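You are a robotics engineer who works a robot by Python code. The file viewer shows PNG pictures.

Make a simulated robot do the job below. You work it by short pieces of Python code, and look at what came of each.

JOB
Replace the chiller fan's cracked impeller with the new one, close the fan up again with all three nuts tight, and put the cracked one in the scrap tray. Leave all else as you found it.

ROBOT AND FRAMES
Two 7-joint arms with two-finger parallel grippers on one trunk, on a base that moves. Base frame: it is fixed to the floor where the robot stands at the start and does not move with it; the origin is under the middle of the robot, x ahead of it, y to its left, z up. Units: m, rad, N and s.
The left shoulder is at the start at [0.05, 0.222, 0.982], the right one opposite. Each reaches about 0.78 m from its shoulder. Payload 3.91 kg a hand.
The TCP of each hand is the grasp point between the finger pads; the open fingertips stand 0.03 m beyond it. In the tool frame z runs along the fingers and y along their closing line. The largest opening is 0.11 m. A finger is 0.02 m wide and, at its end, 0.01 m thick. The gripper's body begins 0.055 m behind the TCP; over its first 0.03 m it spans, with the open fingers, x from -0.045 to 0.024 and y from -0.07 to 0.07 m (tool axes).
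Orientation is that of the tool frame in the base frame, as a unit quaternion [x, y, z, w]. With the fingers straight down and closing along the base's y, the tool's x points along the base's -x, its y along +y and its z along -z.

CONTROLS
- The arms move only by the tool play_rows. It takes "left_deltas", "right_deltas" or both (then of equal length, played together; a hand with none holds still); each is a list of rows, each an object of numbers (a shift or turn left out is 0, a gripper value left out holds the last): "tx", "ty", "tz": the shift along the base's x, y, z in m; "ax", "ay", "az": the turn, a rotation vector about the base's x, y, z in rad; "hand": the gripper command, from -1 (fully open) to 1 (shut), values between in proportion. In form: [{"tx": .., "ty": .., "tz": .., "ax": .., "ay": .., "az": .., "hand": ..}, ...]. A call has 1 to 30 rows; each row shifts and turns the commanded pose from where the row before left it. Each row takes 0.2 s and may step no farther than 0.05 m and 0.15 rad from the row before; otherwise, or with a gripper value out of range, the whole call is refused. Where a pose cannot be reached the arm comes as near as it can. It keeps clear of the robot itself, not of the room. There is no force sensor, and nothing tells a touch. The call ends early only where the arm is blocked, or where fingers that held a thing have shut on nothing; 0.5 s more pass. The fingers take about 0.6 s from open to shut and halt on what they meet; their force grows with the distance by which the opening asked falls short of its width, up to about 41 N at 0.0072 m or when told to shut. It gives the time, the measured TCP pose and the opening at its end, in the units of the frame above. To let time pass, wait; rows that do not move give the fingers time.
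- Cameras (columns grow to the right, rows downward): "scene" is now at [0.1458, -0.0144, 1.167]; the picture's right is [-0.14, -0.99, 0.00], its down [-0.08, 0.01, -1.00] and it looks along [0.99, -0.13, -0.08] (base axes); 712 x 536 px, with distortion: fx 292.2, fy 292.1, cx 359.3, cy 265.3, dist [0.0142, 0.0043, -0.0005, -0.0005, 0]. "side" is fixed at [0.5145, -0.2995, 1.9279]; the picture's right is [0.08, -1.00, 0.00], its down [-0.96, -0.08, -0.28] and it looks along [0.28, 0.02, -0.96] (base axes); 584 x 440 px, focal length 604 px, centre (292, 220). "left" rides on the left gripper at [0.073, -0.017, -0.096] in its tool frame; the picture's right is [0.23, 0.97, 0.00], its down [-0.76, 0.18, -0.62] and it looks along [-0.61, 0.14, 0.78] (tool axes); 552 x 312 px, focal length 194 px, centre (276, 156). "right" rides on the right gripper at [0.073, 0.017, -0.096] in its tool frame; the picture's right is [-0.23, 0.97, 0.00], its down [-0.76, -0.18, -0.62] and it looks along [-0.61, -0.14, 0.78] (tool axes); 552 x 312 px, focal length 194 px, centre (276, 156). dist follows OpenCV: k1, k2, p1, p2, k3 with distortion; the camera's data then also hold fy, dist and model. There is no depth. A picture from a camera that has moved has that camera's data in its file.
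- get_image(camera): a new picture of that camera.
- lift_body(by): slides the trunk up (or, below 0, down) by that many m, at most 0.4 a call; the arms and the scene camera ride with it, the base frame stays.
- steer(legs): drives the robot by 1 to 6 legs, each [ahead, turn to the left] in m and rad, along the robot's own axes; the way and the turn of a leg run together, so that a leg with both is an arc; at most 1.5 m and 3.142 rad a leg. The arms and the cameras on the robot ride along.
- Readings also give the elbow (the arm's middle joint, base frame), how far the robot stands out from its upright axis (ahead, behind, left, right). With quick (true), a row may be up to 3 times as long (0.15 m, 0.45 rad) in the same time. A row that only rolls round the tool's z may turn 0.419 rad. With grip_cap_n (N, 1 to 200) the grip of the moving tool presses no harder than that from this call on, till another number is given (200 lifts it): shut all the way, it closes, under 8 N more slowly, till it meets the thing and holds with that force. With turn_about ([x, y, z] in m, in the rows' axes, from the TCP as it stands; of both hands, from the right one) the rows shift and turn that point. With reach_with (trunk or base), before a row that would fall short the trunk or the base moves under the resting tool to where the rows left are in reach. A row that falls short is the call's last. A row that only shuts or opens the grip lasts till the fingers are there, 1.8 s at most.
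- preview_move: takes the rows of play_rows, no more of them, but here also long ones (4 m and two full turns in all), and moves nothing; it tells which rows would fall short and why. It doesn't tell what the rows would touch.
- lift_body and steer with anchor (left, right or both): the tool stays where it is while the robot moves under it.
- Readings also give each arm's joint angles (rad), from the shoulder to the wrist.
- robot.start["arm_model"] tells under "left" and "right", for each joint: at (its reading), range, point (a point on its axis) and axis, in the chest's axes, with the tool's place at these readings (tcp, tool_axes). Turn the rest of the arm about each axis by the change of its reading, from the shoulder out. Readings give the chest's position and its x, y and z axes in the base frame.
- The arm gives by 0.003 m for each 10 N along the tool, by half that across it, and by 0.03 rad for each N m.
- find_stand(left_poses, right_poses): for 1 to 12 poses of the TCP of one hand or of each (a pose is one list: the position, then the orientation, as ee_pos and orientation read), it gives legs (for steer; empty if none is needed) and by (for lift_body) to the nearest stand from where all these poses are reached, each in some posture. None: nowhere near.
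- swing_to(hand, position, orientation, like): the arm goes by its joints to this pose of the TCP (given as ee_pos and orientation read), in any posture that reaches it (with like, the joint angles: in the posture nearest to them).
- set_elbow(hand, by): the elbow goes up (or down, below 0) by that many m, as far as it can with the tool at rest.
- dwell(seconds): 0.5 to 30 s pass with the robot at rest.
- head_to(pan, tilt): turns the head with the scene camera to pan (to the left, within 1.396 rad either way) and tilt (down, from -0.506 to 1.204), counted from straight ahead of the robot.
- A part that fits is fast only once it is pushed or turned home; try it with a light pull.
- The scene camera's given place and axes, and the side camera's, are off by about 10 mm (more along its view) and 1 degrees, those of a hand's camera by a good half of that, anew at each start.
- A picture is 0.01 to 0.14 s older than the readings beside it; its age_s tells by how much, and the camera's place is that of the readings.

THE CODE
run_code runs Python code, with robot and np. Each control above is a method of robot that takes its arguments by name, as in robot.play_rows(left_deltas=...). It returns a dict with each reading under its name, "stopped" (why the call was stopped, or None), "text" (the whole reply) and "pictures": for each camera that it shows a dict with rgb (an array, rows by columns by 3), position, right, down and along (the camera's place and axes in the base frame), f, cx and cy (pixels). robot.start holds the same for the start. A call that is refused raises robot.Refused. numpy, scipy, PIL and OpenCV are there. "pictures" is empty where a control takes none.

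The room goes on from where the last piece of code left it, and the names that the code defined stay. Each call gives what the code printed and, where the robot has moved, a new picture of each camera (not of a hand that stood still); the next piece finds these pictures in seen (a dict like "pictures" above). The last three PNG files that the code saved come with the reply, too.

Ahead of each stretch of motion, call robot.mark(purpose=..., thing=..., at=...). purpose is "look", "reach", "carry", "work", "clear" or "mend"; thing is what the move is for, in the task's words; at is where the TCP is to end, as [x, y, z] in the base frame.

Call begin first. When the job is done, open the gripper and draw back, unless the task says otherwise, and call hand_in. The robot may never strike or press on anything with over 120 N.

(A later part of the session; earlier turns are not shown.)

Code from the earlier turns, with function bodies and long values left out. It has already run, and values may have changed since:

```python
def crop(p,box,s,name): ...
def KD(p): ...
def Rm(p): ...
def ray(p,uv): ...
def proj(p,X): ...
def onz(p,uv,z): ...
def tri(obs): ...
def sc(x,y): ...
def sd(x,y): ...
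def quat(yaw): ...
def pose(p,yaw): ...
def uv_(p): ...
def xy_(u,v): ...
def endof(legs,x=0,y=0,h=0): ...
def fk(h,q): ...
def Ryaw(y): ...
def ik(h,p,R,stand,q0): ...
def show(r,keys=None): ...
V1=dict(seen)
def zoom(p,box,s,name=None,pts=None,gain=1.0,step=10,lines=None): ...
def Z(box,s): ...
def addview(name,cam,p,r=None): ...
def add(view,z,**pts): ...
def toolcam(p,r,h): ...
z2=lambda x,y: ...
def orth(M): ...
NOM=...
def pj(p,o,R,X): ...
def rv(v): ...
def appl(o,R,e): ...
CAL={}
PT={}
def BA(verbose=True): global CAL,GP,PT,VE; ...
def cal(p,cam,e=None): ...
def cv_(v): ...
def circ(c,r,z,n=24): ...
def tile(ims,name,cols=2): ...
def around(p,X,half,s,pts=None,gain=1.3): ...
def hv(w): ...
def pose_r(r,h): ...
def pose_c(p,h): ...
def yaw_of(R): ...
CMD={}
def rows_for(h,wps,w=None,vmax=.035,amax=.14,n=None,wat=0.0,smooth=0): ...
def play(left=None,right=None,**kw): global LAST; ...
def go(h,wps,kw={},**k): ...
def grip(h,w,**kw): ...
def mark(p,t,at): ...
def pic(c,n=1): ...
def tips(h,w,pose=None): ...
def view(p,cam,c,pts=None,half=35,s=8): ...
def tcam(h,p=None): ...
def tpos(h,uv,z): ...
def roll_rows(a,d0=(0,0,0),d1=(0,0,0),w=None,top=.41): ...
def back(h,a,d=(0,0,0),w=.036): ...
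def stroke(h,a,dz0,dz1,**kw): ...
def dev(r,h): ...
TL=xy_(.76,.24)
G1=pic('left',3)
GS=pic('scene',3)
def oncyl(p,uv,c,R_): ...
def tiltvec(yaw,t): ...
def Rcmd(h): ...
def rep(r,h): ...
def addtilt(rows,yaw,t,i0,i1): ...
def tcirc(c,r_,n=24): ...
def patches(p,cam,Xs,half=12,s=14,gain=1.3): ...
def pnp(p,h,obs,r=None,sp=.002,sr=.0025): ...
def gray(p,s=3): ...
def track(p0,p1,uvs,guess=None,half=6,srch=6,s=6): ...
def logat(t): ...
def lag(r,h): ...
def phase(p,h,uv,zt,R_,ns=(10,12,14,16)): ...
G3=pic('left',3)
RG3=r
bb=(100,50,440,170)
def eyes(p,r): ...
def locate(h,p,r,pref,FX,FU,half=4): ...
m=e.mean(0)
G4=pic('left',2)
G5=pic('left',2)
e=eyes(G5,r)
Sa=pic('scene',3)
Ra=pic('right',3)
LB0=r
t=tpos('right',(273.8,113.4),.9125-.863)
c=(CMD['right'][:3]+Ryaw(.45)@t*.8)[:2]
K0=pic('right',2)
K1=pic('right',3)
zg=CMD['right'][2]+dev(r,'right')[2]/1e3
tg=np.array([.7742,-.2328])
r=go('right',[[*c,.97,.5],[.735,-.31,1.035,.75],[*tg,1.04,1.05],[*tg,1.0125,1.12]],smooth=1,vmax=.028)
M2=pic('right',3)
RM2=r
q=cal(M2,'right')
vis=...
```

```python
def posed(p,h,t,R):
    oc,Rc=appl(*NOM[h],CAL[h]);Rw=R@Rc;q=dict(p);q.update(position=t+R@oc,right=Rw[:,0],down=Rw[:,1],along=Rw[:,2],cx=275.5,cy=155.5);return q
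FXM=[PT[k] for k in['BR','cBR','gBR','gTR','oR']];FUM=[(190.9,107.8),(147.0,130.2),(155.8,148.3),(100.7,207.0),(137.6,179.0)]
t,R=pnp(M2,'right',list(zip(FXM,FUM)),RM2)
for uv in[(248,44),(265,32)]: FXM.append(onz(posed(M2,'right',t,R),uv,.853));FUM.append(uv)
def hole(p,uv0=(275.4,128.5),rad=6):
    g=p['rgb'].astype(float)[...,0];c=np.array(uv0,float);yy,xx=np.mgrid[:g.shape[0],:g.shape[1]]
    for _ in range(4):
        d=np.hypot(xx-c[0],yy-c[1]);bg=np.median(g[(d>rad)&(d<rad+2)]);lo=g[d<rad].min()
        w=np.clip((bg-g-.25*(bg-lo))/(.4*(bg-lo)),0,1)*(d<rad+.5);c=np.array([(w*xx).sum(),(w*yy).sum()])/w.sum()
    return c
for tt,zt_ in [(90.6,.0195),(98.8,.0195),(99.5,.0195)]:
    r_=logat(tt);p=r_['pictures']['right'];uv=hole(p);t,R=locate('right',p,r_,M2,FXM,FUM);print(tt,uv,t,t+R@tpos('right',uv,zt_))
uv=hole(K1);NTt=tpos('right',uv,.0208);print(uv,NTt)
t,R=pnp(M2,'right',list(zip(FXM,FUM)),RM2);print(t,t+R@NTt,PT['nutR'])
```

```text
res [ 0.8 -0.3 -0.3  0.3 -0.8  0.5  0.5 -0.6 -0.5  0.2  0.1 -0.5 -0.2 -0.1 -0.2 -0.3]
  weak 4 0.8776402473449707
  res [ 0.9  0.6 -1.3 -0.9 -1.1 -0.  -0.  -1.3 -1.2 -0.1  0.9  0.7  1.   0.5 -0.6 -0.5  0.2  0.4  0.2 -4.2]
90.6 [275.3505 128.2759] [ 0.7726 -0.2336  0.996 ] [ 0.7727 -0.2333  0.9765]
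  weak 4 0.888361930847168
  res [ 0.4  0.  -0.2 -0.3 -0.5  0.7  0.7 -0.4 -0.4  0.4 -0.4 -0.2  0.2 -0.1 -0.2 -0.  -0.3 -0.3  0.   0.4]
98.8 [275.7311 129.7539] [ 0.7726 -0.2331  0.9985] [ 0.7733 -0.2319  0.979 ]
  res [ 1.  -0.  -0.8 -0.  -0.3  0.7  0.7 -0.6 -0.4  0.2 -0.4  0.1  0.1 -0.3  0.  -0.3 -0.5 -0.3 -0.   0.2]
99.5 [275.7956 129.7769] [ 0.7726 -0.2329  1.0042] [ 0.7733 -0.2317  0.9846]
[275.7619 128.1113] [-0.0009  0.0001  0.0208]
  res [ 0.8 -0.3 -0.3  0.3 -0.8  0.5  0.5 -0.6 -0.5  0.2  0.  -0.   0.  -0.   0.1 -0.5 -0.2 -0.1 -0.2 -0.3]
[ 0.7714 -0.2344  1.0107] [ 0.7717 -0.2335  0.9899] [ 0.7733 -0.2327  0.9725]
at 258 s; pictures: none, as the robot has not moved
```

```python
TGT=np.array([.7732,-.2323])
r=go('right',[CMD['right']+[.0015,.0012,-.0045,0]],n=2)
t,R=locate('right',pic('right',2),r,M2,FXM,FUM);n_=t+R@NTt;e=TGT-n_[:2];print(n_,e*1e3)
e=np.clip(e*.7,-.001,.001)
r=play(right=[dict(tx=float(e[0]),ty=float(e[1]),tz=-.0015),dict(tz=-.0025),dict(tz=-.0025)])
K3=pic('right',2);t,R=locate('right',K3,r,M2,FXM,FUM);n_=t+R@NTt;print(n_,(TGT-n_[:2])*1e3)
tile([zoom(x,(235,85,315,165),7,gain=1.4) for x in(M2,K3)],'a.png',2)
```

```text
t=259.1 right cmd [ 0.7757 -0.2316  1.008   1.12  ] read-cmd mm [-3.5 -2.4 -1.6] rot [-0.001  0.002  0.003] w 0.0238 q7 -2.784 | cam [-3.  -1.9 -1.6] [0.0017 0.0032 0.0018] ch [0.0, 0.0]
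  weak 4 0.8866252303123474
  res [ 1.2 -0.3 -0.5 -0.2 -0.5  0.9  0.7 -0.6 -0.8  0.4 -0.1  0.2 -0.2 -0.2 -0.1  0.1 -0.4 -0.1 -0.2 -0. ]
[ 0.7726 -0.2327  0.9849] [0.6272 0.4422]
t=260.1 right cmd [ 0.7761 -0.2313  1.0015  1.12  ] read-cmd mm [-4.1 -2.3 -3.7] rot [-0.003  0.008  0.002] w 0.0238 q7 -2.784 | cam [-2.9 -1.9 -2.4] [-0.0025  0.0054  0.0039] ch [-0.0004, -0.0001]
  weak 4 0.8225113153457642
  res [ 0.9 -0.4 -0.5  0.1 -0.5  1.   0.6 -0.7 -0.5  0.5 -0.4  0.   0.2 -0.2 -0.3 -0.1  0.1 -0.2 -0.2  0.2]
[ 0.7723 -0.2328  0.9779] [0.9139 0.5329]
at 260 s; pictures: scene, right, side, a.png
```

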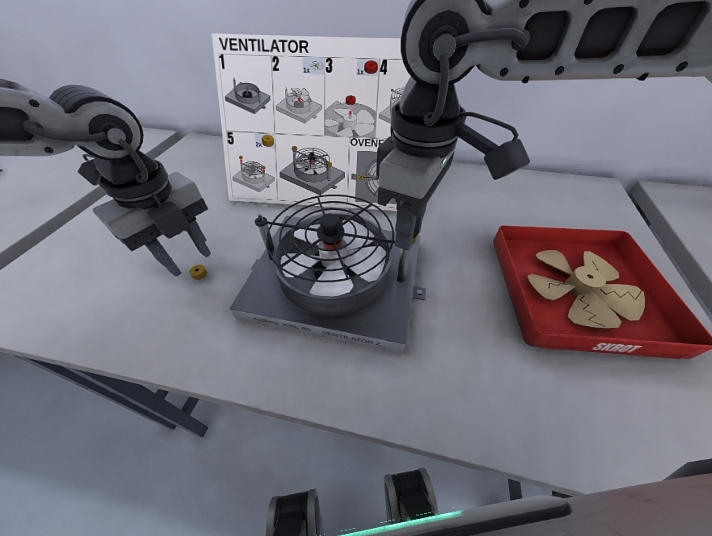

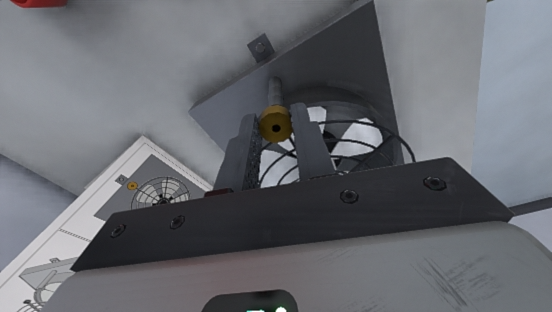

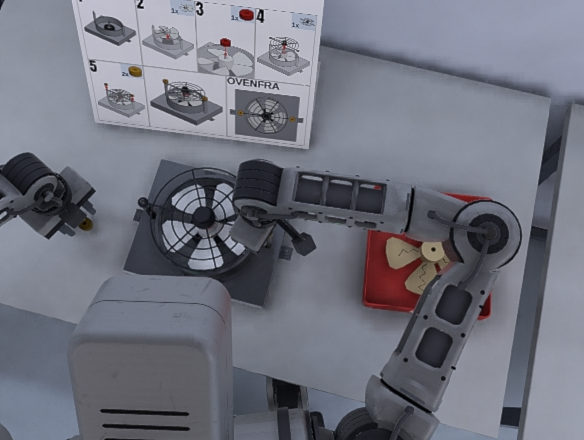

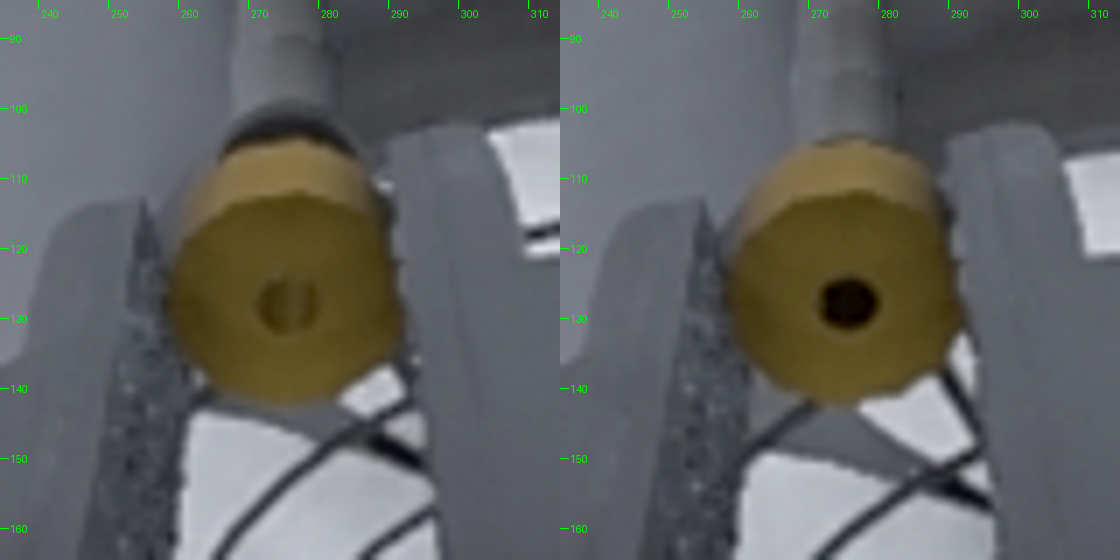

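```python
bb=(245,95,305,155)
r=go('right',[[.7749,-.2323,.9968,1.12]],n=2)
K3=pic('right',2);t,R=locate('right',K3,r,M2,FXM,FUM);n_=t+R@NTt;print(n_)
mark('work','right brass guard nut',CMD['right'])
r=play(right=roll_rows(-5.8,(0,0,-.0005),(0,0,-.0003)));ims=[zoom(K3,bb,7,gain=1.5),zoom(pic('right'),bb,7,gain=1.5)]
for i,z in enumerate([.9974,.9965,.9956]):
    r=back('right',5.8,(0,0,z-CMD['right'][2]),w=.036);p=pic('right');ims.append(zoom(p,bb,7,gain=1.5))
    o=tpos('right',hole(p),.020);print('  off',o*1e3);assert np.abs(o[:2]).max()<.003
    r=stroke('right',-5.8,-.0006,-.0004);ims.append(zoom(pic('right'),bb,7,gain=1.5))
    if lag(r,'right')>.006: print('resists');break
tile(ims,'a.png',4)
```

```text
t=260.7 right cmd [ 0.7749 -0.2323  0.9968  1.12  ] read-cmd mm [-3.  -1.4  1. ] rot [-0.001  0.006  0.002] w 0.0238 q7 -2.784 | cam [-1.8 -0.9  2.3] [-0.0018  0.0033  0.004 ] ch [-0.0008, -0.0001]
  weak 4 0.8433360457420349
  res [ 0.8 -0.2 -0.8 -0.  -0.7  0.5  0.8 -0.7 -0.4  0.7 -0.1  0.1  0.1 -0.2 -0.1 -0.1 -0.1 -0.3 -0.1  0. ]
[ 0.7725 -0.2328  0.9774]
t=264.3 right cmd [ 0.7749 -0.2323  0.996  -4.68  ] read-cmd mm [-2.3 -0.8  1. ] rot [-0.004 -0.001  0.007] w 0.0238 q7 2.92 | cam [-2.6  0.   2.3] [-0.0022 -0.0038  0.0097] ch [-0.0006, -0.0004]
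t=268.4 right cmd [ 0.7749 -0.2323  0.9974  1.12  ] read-cmd mm [-1.2 -0.5 -0.7] rot [-0.003  0.001  0.006] w 0.0359 q7 -2.78 | cam [-2.2 -1.  -0.4] [-0.0006  0.0003  0.0059] ch [0.0, 0.0001]
  off [-0.7883  0.6698 20.    ]
t=272.4 right cmd [ 0.7749 -0.2323  0.9964 -4.68  ] read-cmd mm [-2.3 -1.6 -0.3] rot [-0.001 -0.001 -0.004] w 0.0222 q7 2.932 | cam [-2.8 -0.4  0.7] [-0.0014 -0.0007 -0.002 ] ch [0.0001, 0.0]
t=276.5 right cmd [ 0.7749 -0.2323  0.9965  1.12  ] read-cmd mm [-3.  -0.5 -1.7] rot [0.004 0.005 0.007] w 0.0363 q7 -2.786 | cam [-1.6  0.7 -0.5] [0.0057 0.0047 0.0079] ch [0.0, 0.0001]
  off [ 0.2227  0.5608 20.    ]
t=280.5 right cmd [ 0.7749 -0.2323  0.9955 -4.68  ] read-cmd mm [-2.1  0.8 -1.4] rot [ 0.004  0.001 -0.001] w 0.0237 q7 2.929 | cam [-2.4  0.4 -0.9] [ 0.0055  0.0016 -0.0013] ch [-0.0006, 0.0004]
t=284.5 right cmd [ 0.7749 -0.2323  0.9956  1.12  ] read-cmd mm [-2.1 -0.1 -2.7] rot [ 0.003 -0.001  0.002] w 0.0356 q7 -2.777 | cam [-0.4  0.1 -3. ] [ 0.0028 -0.0018  0.003 ] ch [0.0, -0.0001]
  off [-0.8599  0.5503 20.    ]
t=288.7 right cmd [ 0.7749 -0.2323  0.9946 -4.68  ] read-cmd mm [-2.4 -0.5 -2.7] rot [ 0.003  0.    -0.004] w 0.0235 q7 2.936 | cam [-2.4  0.7 -3.7] [ 0.0061  0.0015 -0.0023] ch [0.0002, 0.0002]
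at 289 s; pictures: scene, right, side, a.png
```

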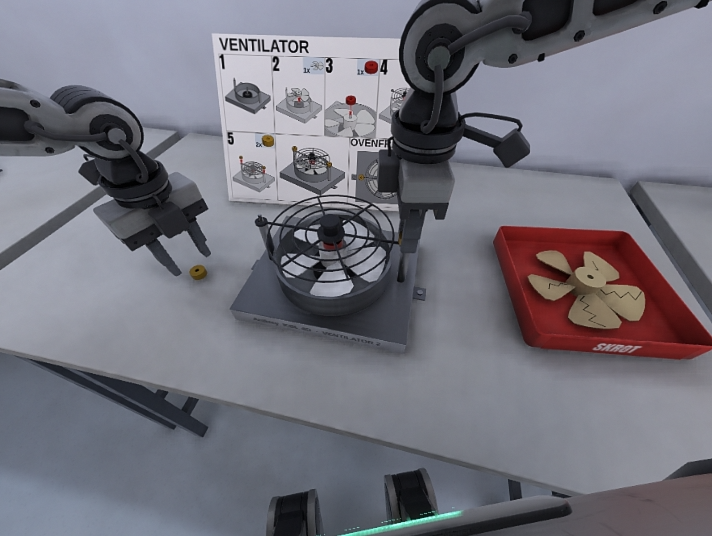

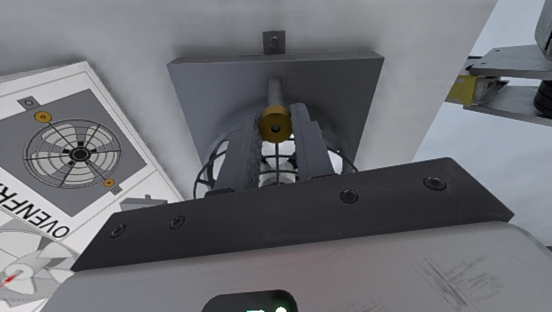

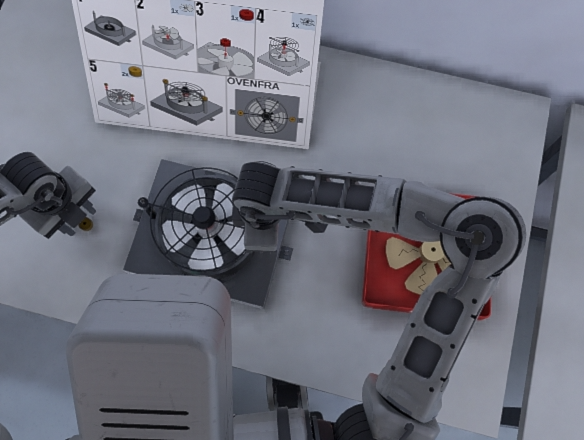

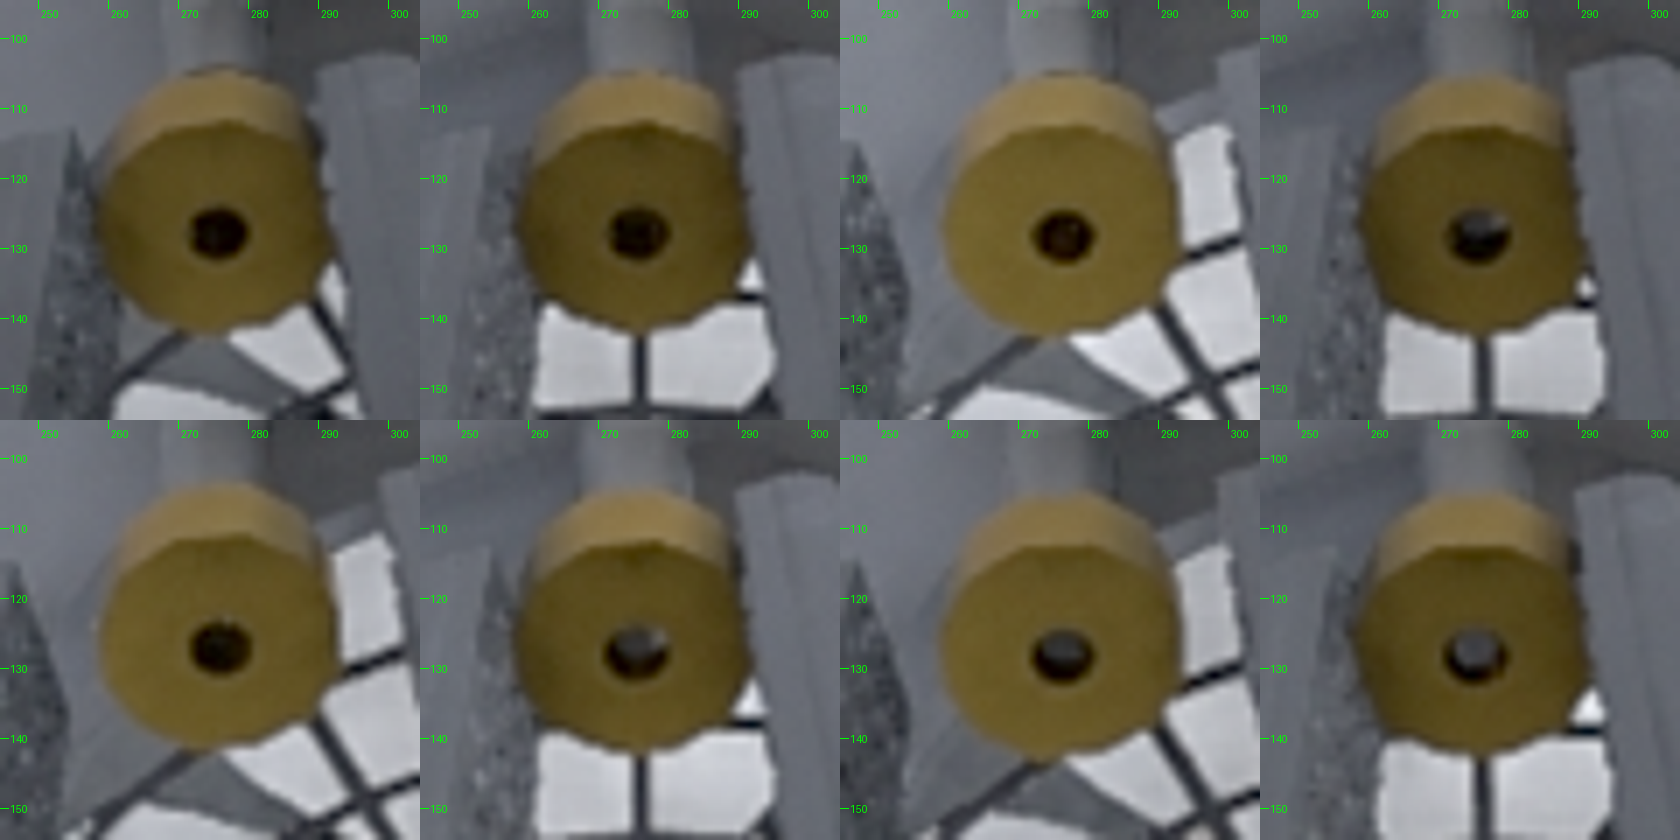

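```python
def tighten(h,ymin,bb):
    r=play(**{h:[dict(hand=1.0)]+[dict(az=-.14)]+[dict(az=-.28)]*5+[dict(az=-.14)]});w0=r[h+'_width'];ims=[zoom(pic(h),bb,7,gain=1.5)]
    while CMD[h][3]>ymin+.5:
        l=lag(r,h);print('  lag',round(l,4))
        if abs(r[h+'_width']-w0)>.0003 or l>.03: break
        r=play(**{h:[dict(az=-.15)]*4 if l<.006 else [dict(az=-.1)]*2});ims.append(zoom(pic(h),bb,7,gain=1.5))
    tile(ims[-8:],'a.png',4);return r
r=back('right',5.2,(0,0,.995-CMD['right'][2]),w=.036)
r=tighten('right',-4.6,bb)
```

```text
t=292.3 right cmd [ 0.7749 -0.2323  0.995   0.52  ] read-cmd mm [-2.5 -1.9 -2.1] rot [ 0.009 -0.004  0.002] w 0.0361 q7 -2.18 | cam [-2.3 -1.1 -1.7] [ 0.0087 -0.0019  0.0039] ch [0.0, 0.0]
t=294.5 right cmd [ 0.7749 -0.2323  0.995  -1.16  ] read-cmd mm [-2.5  0.  -2.1] rot [0.002 0.003 0.01 ] w 0.0235 q7 -0.518 | cam [-3.2  0.  -2.3] [0.0006 0.0025 0.0085] ch [-0.0003, 0.0003]
  lag 0.009
t=295.3 right cmd [ 0.7749 -0.2323  0.995  -1.36  ] read-cmd mm [-2.4  0.  -2.1] rot [0.003 0.003 0.003] w 0.0235 q7 -0.316 | cam [-2.9  0.5 -2.3] [0.0014 0.0015 0.0048] ch [0.0, 0.0003]
  lag 0.0039
t=296.4 right cmd [ 0.7749 -0.2323  0.995  -1.96  ] read-cmd mm [-3.1 -2.3 -2.9] rot [-0.004  0.007  0.012] w 0.0222 q7 0.265 | cam [-2.9 -1.4 -1.5] [-0.0042  0.0071  0.0124] ch [-0.0004, -0.0002]
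  lag 0.0123
at 296 s; pictures: scene, right, side, a.png
```

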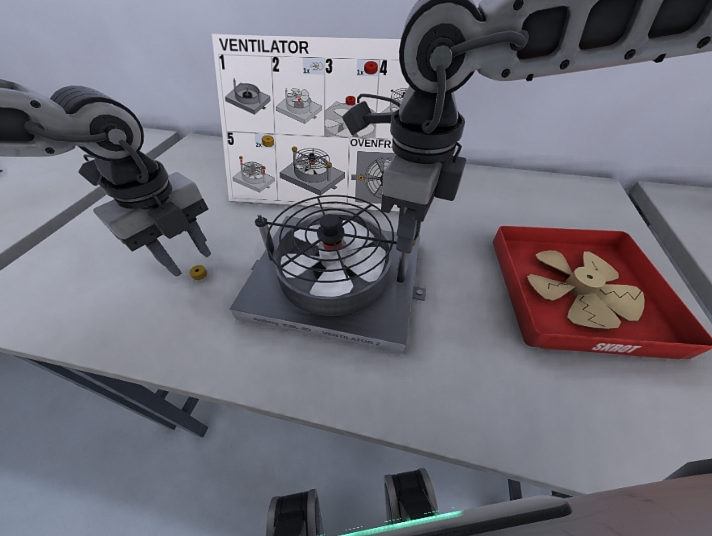

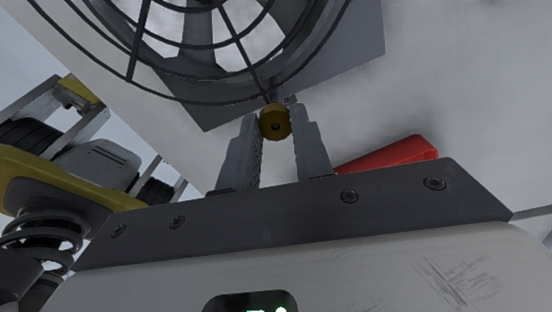

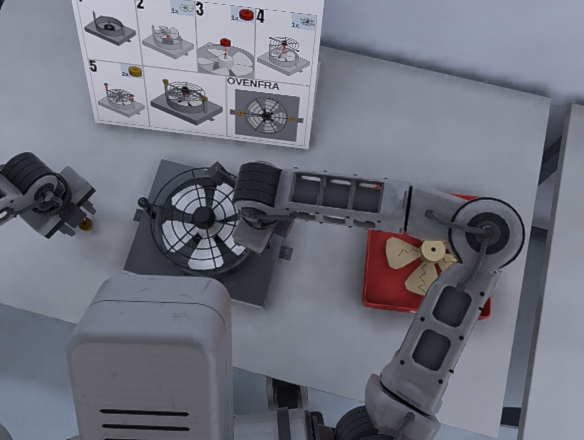

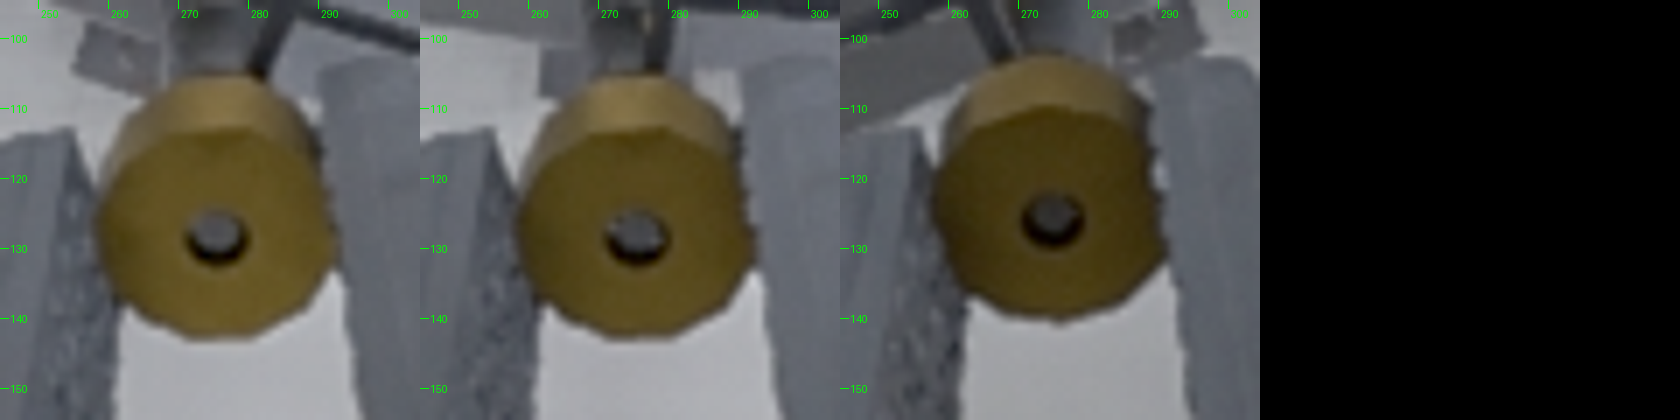

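```python
w0=r['right_width'];ims=[zoom(pic('right'),bb,7,gain=1.5)]
for i in range(4):
    r=play(right=[dict(az=-.1)]*2);p=pic('right');ims.append(zoom(p,bb,7,gain=1.5));print('  lag',lag(r,'right'),hole(p,(275,126)))
    if abs(r['right_width']-w0)>.0003 or lag(r,'right')>.03: break
ims.append(zoom(logat(62.3)['pictures']['right'],bb,7,gain=1.5))
tile(ims,'a.png',4)
```

```text
t=297.3 right cmd [ 0.7749 -0.2323  0.995  -2.16  ] read-cmd mm [-3.2 -1.9 -2.9] rot [-0.004  0.007  0.011] w 0.0222 q7 0.463 | cam [-2.5 -1.9 -1.4] [-0.006   0.0065  0.0123] ch [-0.0005, -0.0001]
  lag 0.011688729313651863 [274.9916 126.8872]
t=298.0 right cmd [ 0.7749 -0.2323  0.995  -2.36  ] read-cmd mm [-3.2 -1.1 -3.1] rot [0.    0.004 0.022] w 0.0221 q7 0.648 | cam [-2.6  0.3 -3.4] [-0.0007  0.0067  0.0248] ch [-0.0005, 0.0]
  lag 0.02347499607304745 [274.9575 126.913 ]
t=298.7 right cmd [ 0.7749 -0.2323  0.995  -2.56  ] read-cmd mm [-1.7 -0.1 -2. ] rot [0.001 0.004 0.02 ] w 0.0229 q7 0.848 | cam [-2.1  0.2 -1.5] [0.0019 0.0056 0.0186] ch [-0.0003, 0.0003]
  lag 0.01907174902573323 [275.4323 128.6657]
at 299 s; pictures: scene, right, side, a.png
```

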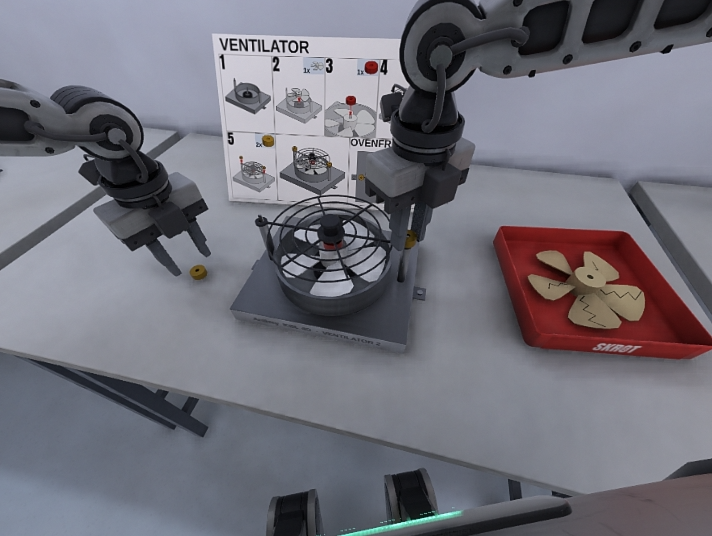

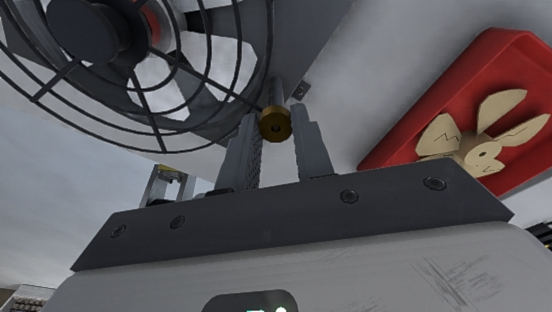

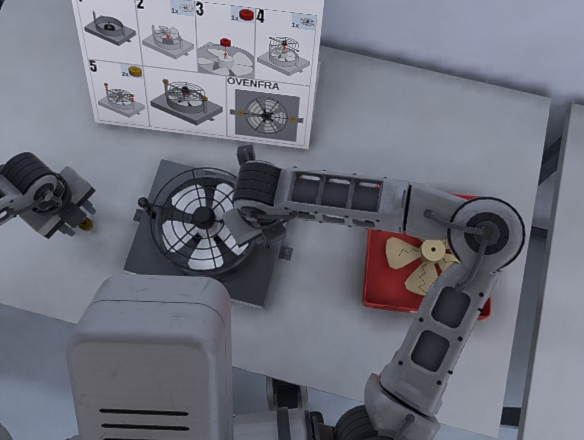

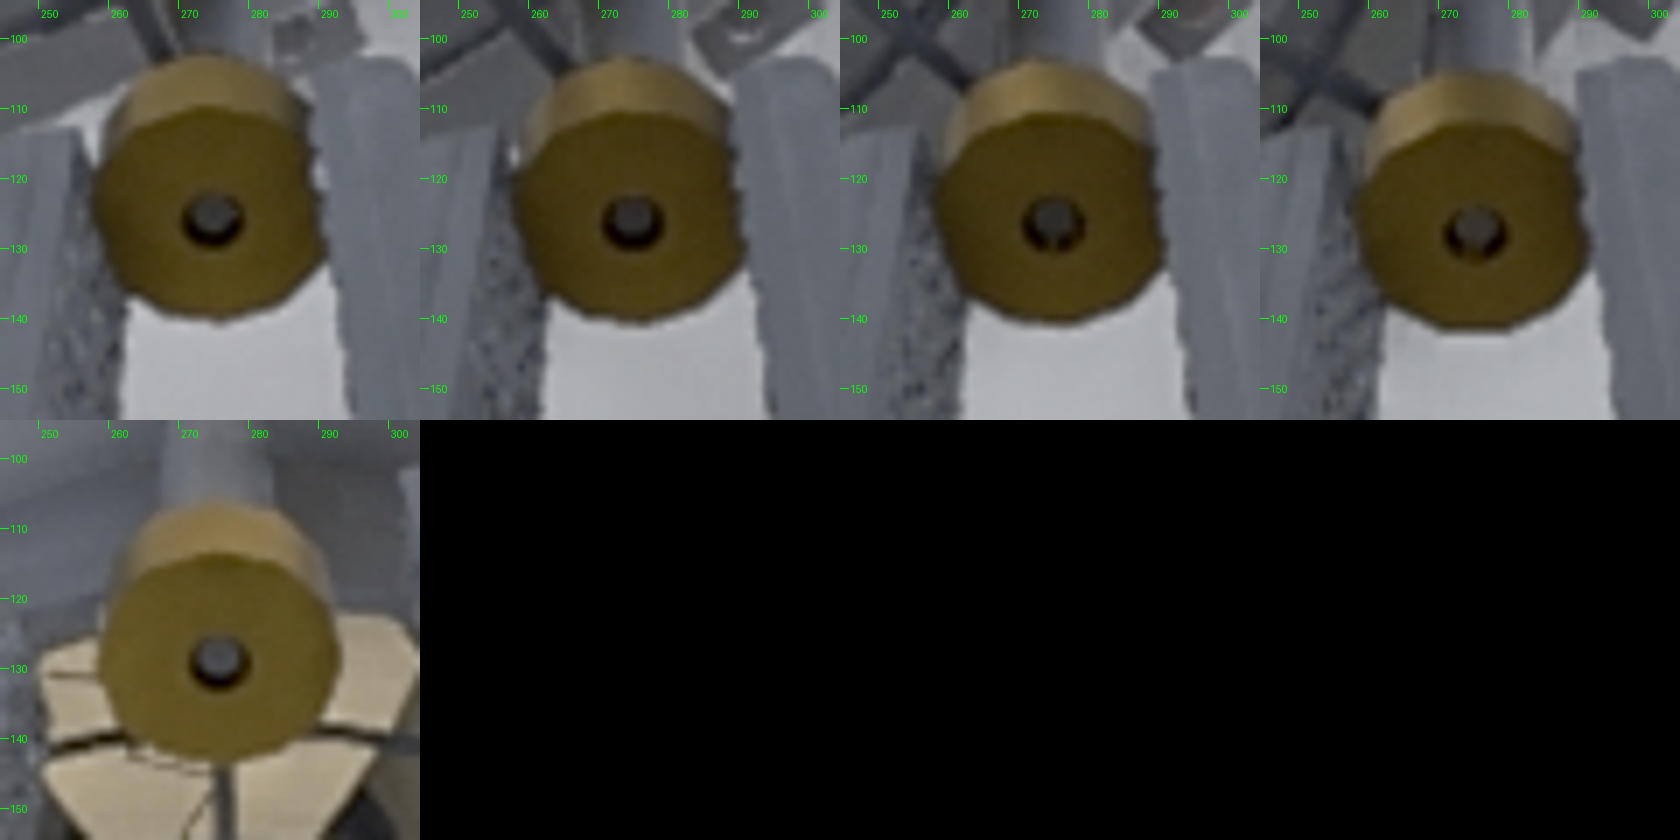

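```python
c=CMD['right'][:2].copy();y=CMD['right'][3]
mark('clear','right brass guard nut',[.72,-.36,1.10])
r=play(right=[dict(hand=hv(.044))]+rows_for('right',[[*c,1.045,y],[.72,-.36,1.10,y]],smooth=1,vmax=.03,w=.11,wat=.5))
La=pic('left',3);uv=hole(La,(277,112),5);print(uv,dev(LB0,'left'))
zoom(La,(245,82,305,142),10,'c.png',[uv],gain=1.5)
Sa=pic('scene',3);tile([zoom(x,(240,195,430,265),7,gain=1.4) for x in(V1['scene'],Sa)],'b.png',1)
```

```text
t=301.2 right cmd [ 0.72 -0.36  1.1  -2.56] read-cmd mm [-0.3 -2.5 -2.7] rot [-0.001  0.002  0.001] w 0.1099 q7 0.717 | cam [ 0.2 -2.9 -0.9] [0.0004 0.0009 0.0002] ch [0.0, -0.0001]
[276.7782 112.3422] [-2.1857  0.0432 -1.1308]
at 301 s; pictures: scene, right, side, c.png, b.png
```

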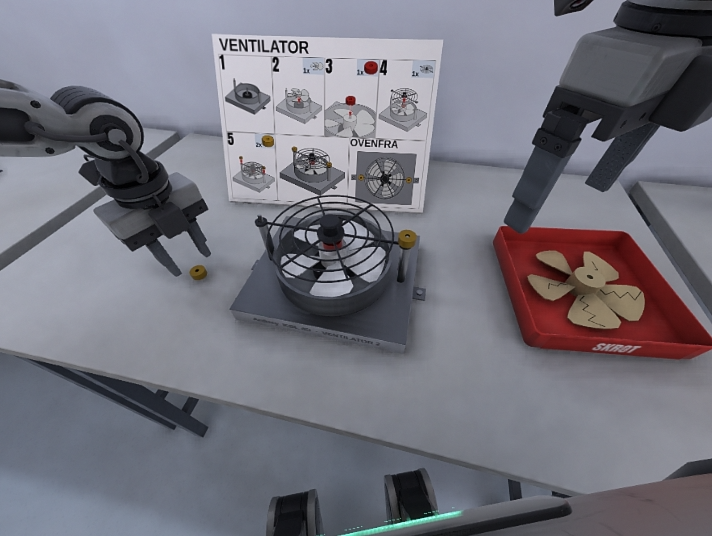

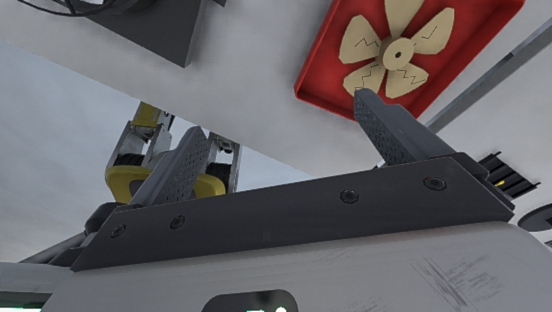

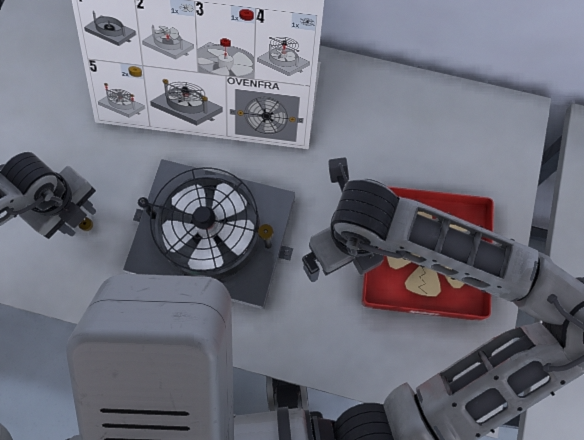

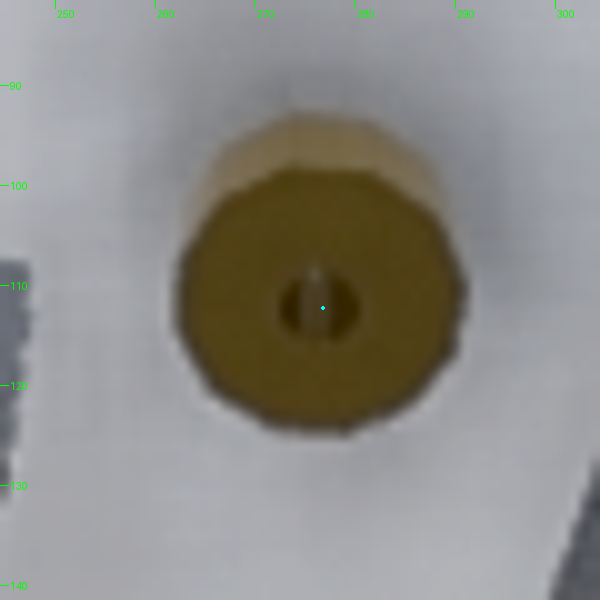

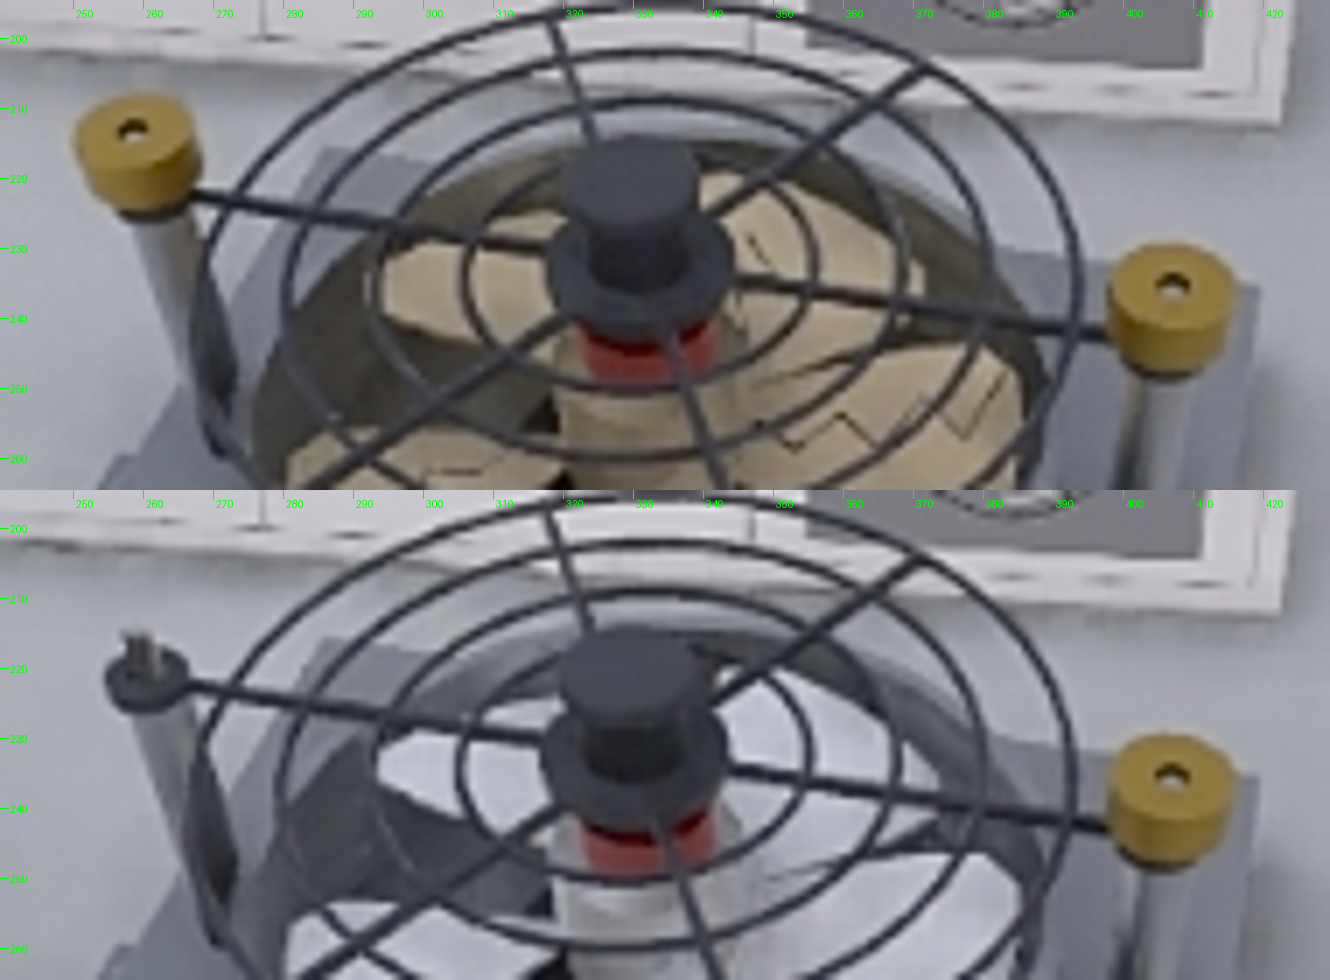

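```python
t=tpos('left',(276.5,112.1),.9139-.863);print(t)
c=(CMD['left'][:3]+Ryaw(4.1)@t*.8)[:2]
mark('reach','left brass guard nut',[*c,.884])
r=go('left',[[*c,.8848,4.36]],vmax=.015);K0=pic('left',2)
r=grip('left',0);K1=pic('left',3);zg=CMD['left'][2]+dev(r,'left')[2]/1e3;print(zg)
tg=np.array([.8112,-.0207])
mark('carry','left brass guard nut',[*tg,.997])
r=go('left',[[*c,.97,4.5],[.795,.07,1.033,4.8],[*tg,1.038,5.1],[*tg,1.0115,5.14]],smooth=1,vmax=.028)
M3=pic('left',3);RM3=r
tile([zoom(x,(235,90,315,170),7,gain=1.3) for x in(K0,K1,M3)],'a.png',3)
q=cal(M3,'left')
zoom(q,(220,0,552,230),5,'b.png',proj(q,list(PT.values())),1.2)
```

```text
[0.0012 0.0006 0.0509]
t=302.2 left cmd [0.7905 0.1093 0.8848 4.36  ] read-cmd mm [ 0.3  0.7 -0.7] rot [-0.004  0.002  0.003] w 0.0416 q7 1.861 | cam [-0.4  0.2 -0.9] [-0.0063  0.0001  0.0015] ch [0.0, 0.0]
t=302.8 left cmd [0.7905 0.1093 0.8848 4.36  ] read-cmd mm [-1.1 -1.  -0.3] rot [-0.002  0.003  0.001] w 0.0222 q7 1.859 | cam [ 0.1  0.3 -1.1] [-0.0062 -0.0002  0.0013] ch [0.0, 0.0]
0.8840776195743465
t=305.6 left cmd [ 0.8112 -0.0207  1.0115  5.14  ] read-cmd mm [-1.1 -0.5 -0.6] rot [-0.001  0.003  0.003] w 0.0221 q7 2.801 | cam [-0.4 -0.5 -1.3] [-0.0021 -0.0004 -0.0003] ch [0.0, 0.0]
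at 306 s; pictures: scene, left, side, a.png, b.png
```

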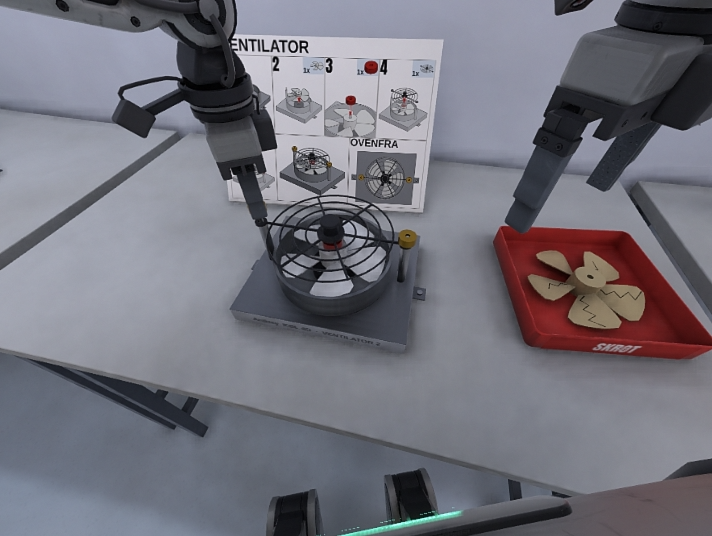

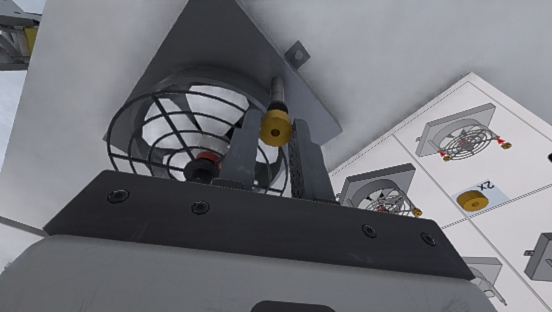

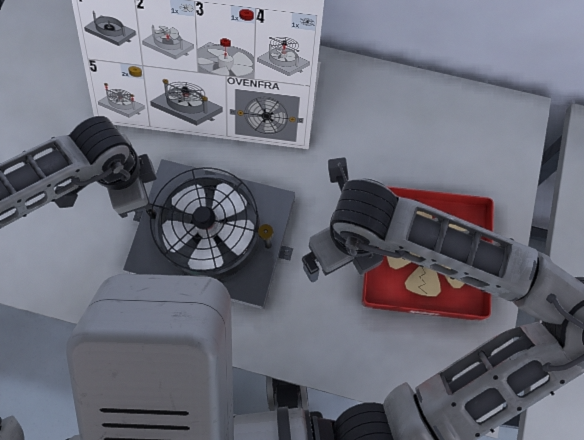

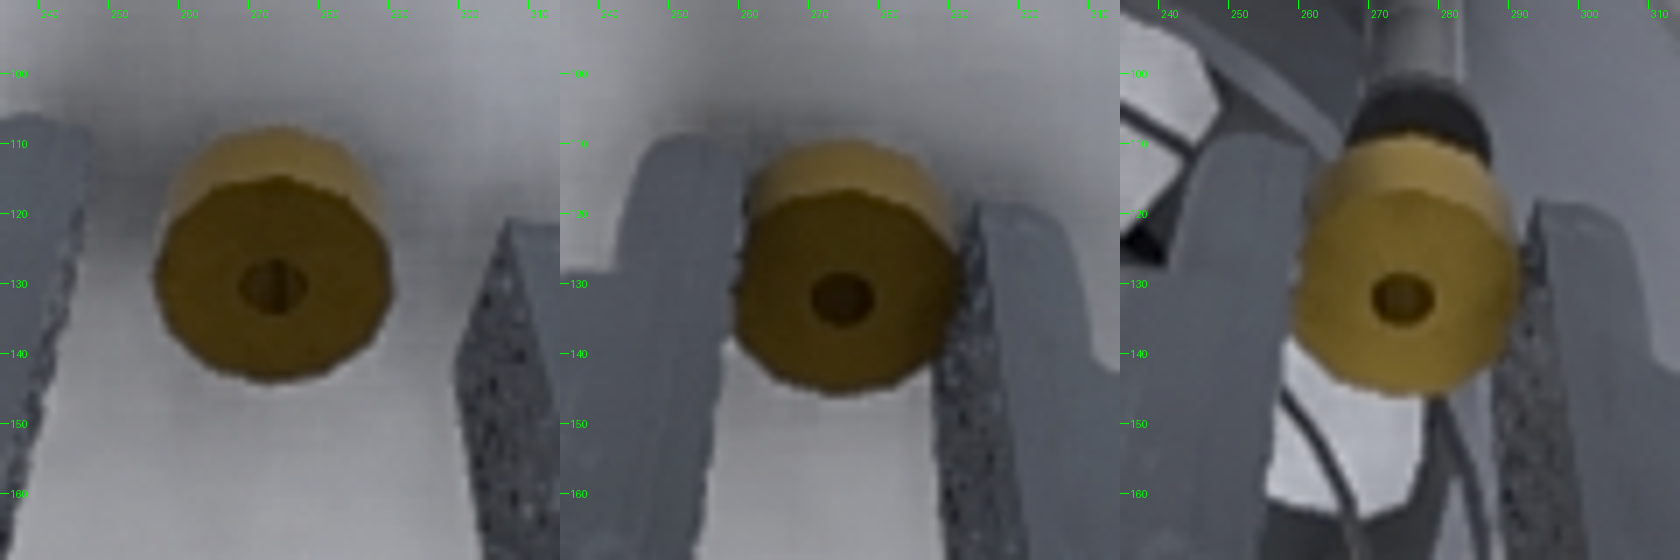

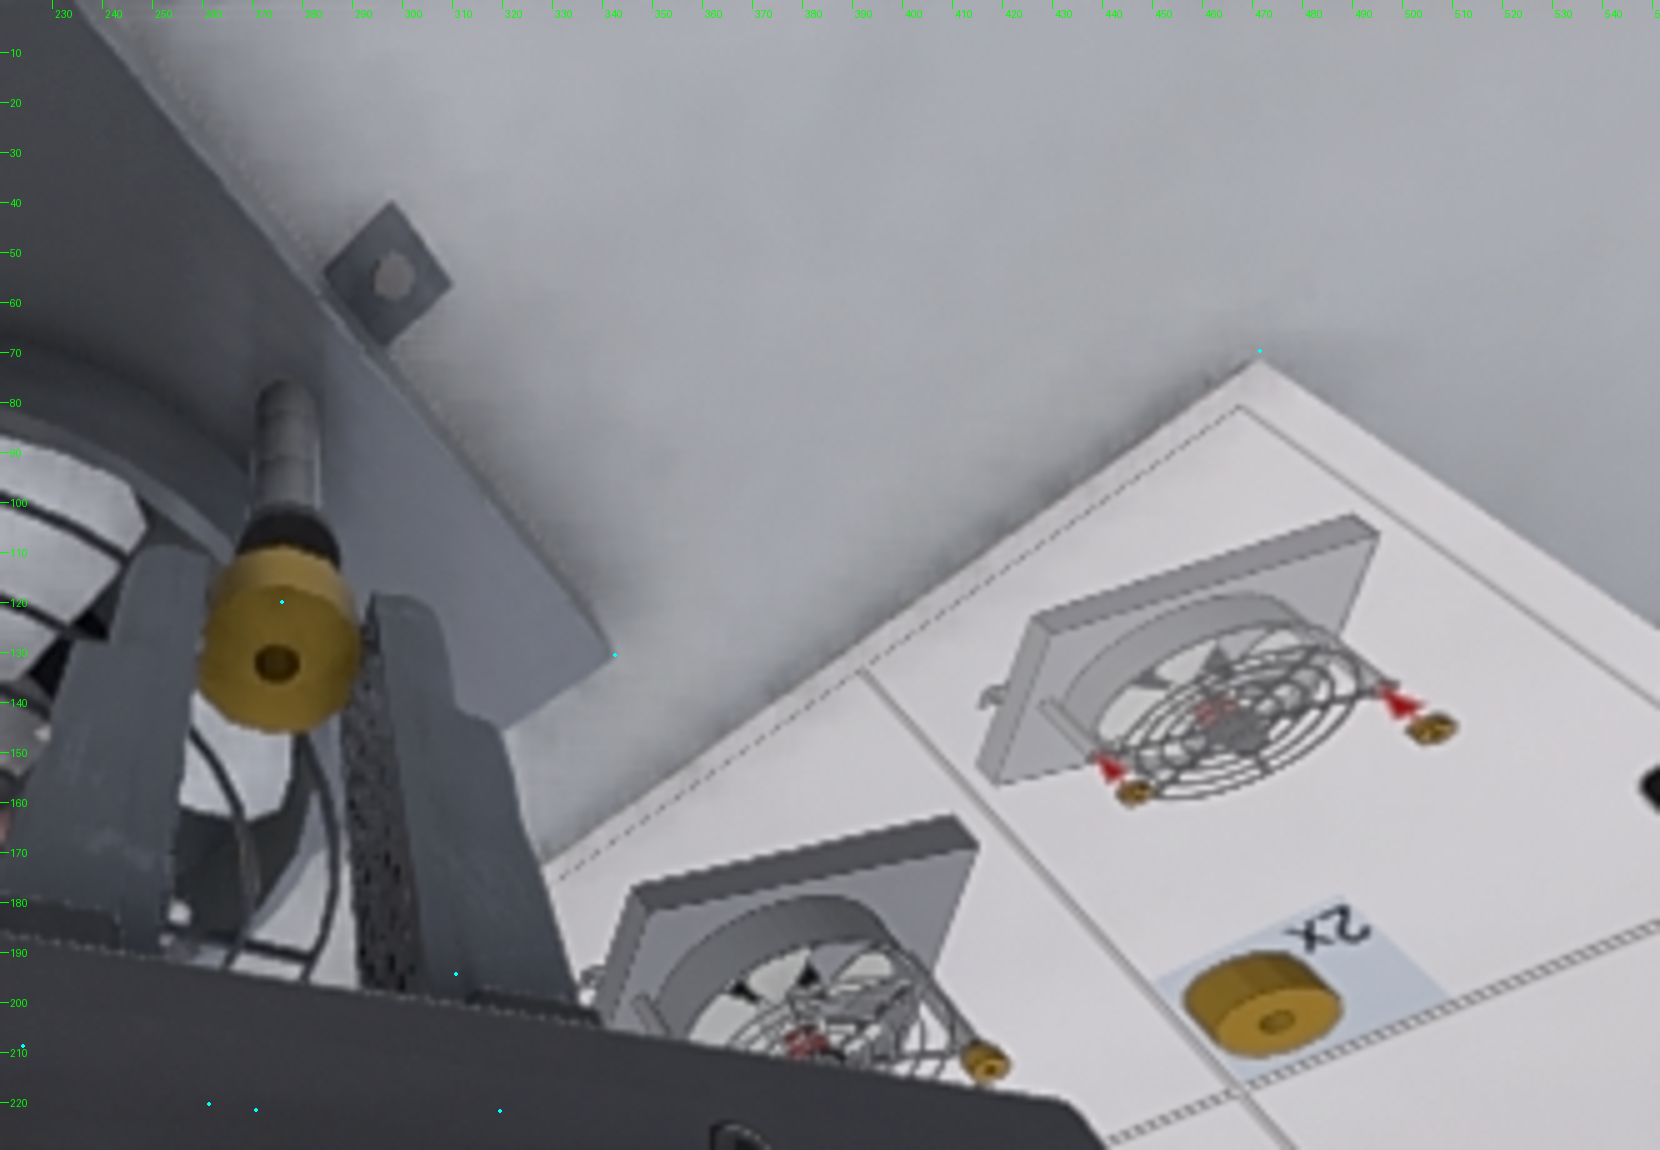

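```python
FXL=[PT['BL'],PT['cBL']];FUL=[(342.5,130.9),(471.5,71.0)]
t,R=pnp(M3,'left',list(zip(FXL,FUL)),RM3);q=posed(M3,'left',t,R)
for uv in[(297.9,39.5),(310,56.3)]: FXL.append(onz(q,uv,.853));FUL.append(uv)
nrm=np.cross(PT['cBR']-PT['cBL'],PT['gTL']-PT['cBL'])
for uv in[(506,145.2),(416.7,212),(415,168.5)]:
    o,d=ray(q,uv);FXL.append(o+d*((PT['cBL']-o)@nrm)/(d@nrm));FUL.append(uv)
for tt,zt_ in [(34.6,.019),(42.7,.0195),(50.8,.019),(51.2,.019)]:
    r_=logat(tt);p=r_['pictures']['left'];uv=hole(p,(275,133.5));t,R=locate('left',p,r_,M3,FXL,FUL);print(tt,uv,t,t+R@tpos('left',uv,zt_))
uv=hole(M3,(275,132));NTt=tpos('left',uv,.0208);print(uv,NTt)
t,R=pnp(M3,'left',list(zip(FXL,FUL)),RM3);print(t,t+R@NTt,PT['nutL'])
```

```text
res [ 0.2  0.4 -0.2 -0.4 -0.   0.1 -0.1 -0.2  0.2  0.3]
  weak 5 0.4941682517528534
  res [ 0.2  0.1 -0.4  0.5  0.1 -0.3  0.  -0.7 -0.4  0.1  1.3  0.4 -0.7  0.  -0.   0.1 -0.1 -0.6 -0.  -0.8]
34.6 [274.8897 134.1116] [ 0.8107 -0.0205  0.9943] [ 0.8108 -0.0209  0.9753]
  weak 5 0.49214208126068115
  res [ 0.7  0.4 -0.6  0.8  0.4 -1.   0.3 -0.8  0.1  0.4 -1.2 -0.2  0.2  0.6  0.5 -0.6 -0.5  0.6 -0.1 -3. ]
42.7 [274.9846 133.3731] [ 0.8109 -0.0219  0.9945] [ 0.8108 -0.0219  0.975 ]
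  weak 5 0.47668516635894775
  res [ 0.9  0.8 -0.4  0.7  0.2 -0.8  0.1 -0.3  1.7  0.9 -3.6 -2.6  0.7  1.1  0.2 -0.4 -0.8  1.9  0.1 -2.5]
50.8 [274.9668 133.8709] [ 0.8112 -0.0221  0.9961] [ 0.8111 -0.0222  0.9771]
  weak 5 0.39934614300727844
  res [ 0.5 -0.1 -0.2 -0.5  0.1  0.3  0.   0.1 -0.  -0.2 -0.3  0.4 -0.  -0.   0.2 -0.1 -0.8 -0.2  0.2  0.3]
51.2 [274.9553 133.9043] [ 0.8109 -0.0212  1.0013] [ 0.8108 -0.0214  0.9823]
[274.8711 132.2272] [ 0.0001 -0.0002  0.0208]
  res [ 0.2  0.4 -0.2 -0.4  0.  -0.   0.  -0.   0.   0.  -0.   0.  -0.   0.  -0.   0.1 -0.1 -0.2  0.2  0.3]
[ 0.8103 -0.0211  1.0103] [ 0.8101 -0.0211  0.9895] [ 0.8106 -0.0203  0.9726]
at 306 s; pictures: none, as the robot has not moved
```

```python
del FXL[5],FUL[5]
TGT=np.array([.8108,-.0211])
r=go('left',[CMD['left']+[.0007,0,-.0045,0]],n=2)
t,R=locate('left',pic('left',2),r,M3,FXL,FUL);n_=t+R@NTt;e=TGT-n_[:2];print(n_,e*1e3)
e=np.clip(e*.7,-.001,.001)
r=play(left=[dict(tx=float(e[0]),ty=float(e[1]),tz=-.0015),dict(tz=-.0025),dict(tz=-.0025)])
K3=pic('left',2);t,R=locate('left',K3,r,M3,FXL,FUL);n_=t+R@NTt;print(n_,(TGT-n_[:2])*1e3)
tile([zoom(x,(235,85,315,165),7,gain=1.4) for x in(M3,K3)],'a.png',2)
```

```text
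t=306.3 left cmd [ 0.8119 -0.0207  1.007   5.14  ] read-cmd mm [-0.4 -0.3 -1.2] rot [-0.001  0.003 -0.   ] w 0.0221 q7 2.8 | cam [-1.1 -0.7 -0.6] [-0.0023  0.0013 -0.0016] ch [0.0, 0.0]
  res [ 0.3  0.5 -0.  -0.4  0.1 -0.  -0.1  0.2  0.  -0.2 -0.3  0.1  0.3 -0.1  0.2 -0.2  0.1  0.4]
[ 0.8115 -0.0215  0.9856] [-0.7458  0.409 ]
t=307.2 left cmd [ 0.8114 -0.0204  1.0005  5.14  ] read-cmd mm [-1.6  0.6 -1.2] rot [-0.001  0.003 -0.   ] w 0.0221 q7 2.801 | cam [ 0.1  0.7 -1.7] [-0.0011  0.0001 -0.0001] ch [-0.0001, 0.0]
  res [ 0.6  0.3 -0.1 -0.   0.   0.3 -0.3 -0.4  0.1  0.1 -0.3 -0.1  0.3 -0.4  0.4 -0.1 -0.1  0.1]
[ 0.8111 -0.0207  0.9789] [-0.2643 -0.4163]
at 307 s; pictures: scene, left, side, a.png
```

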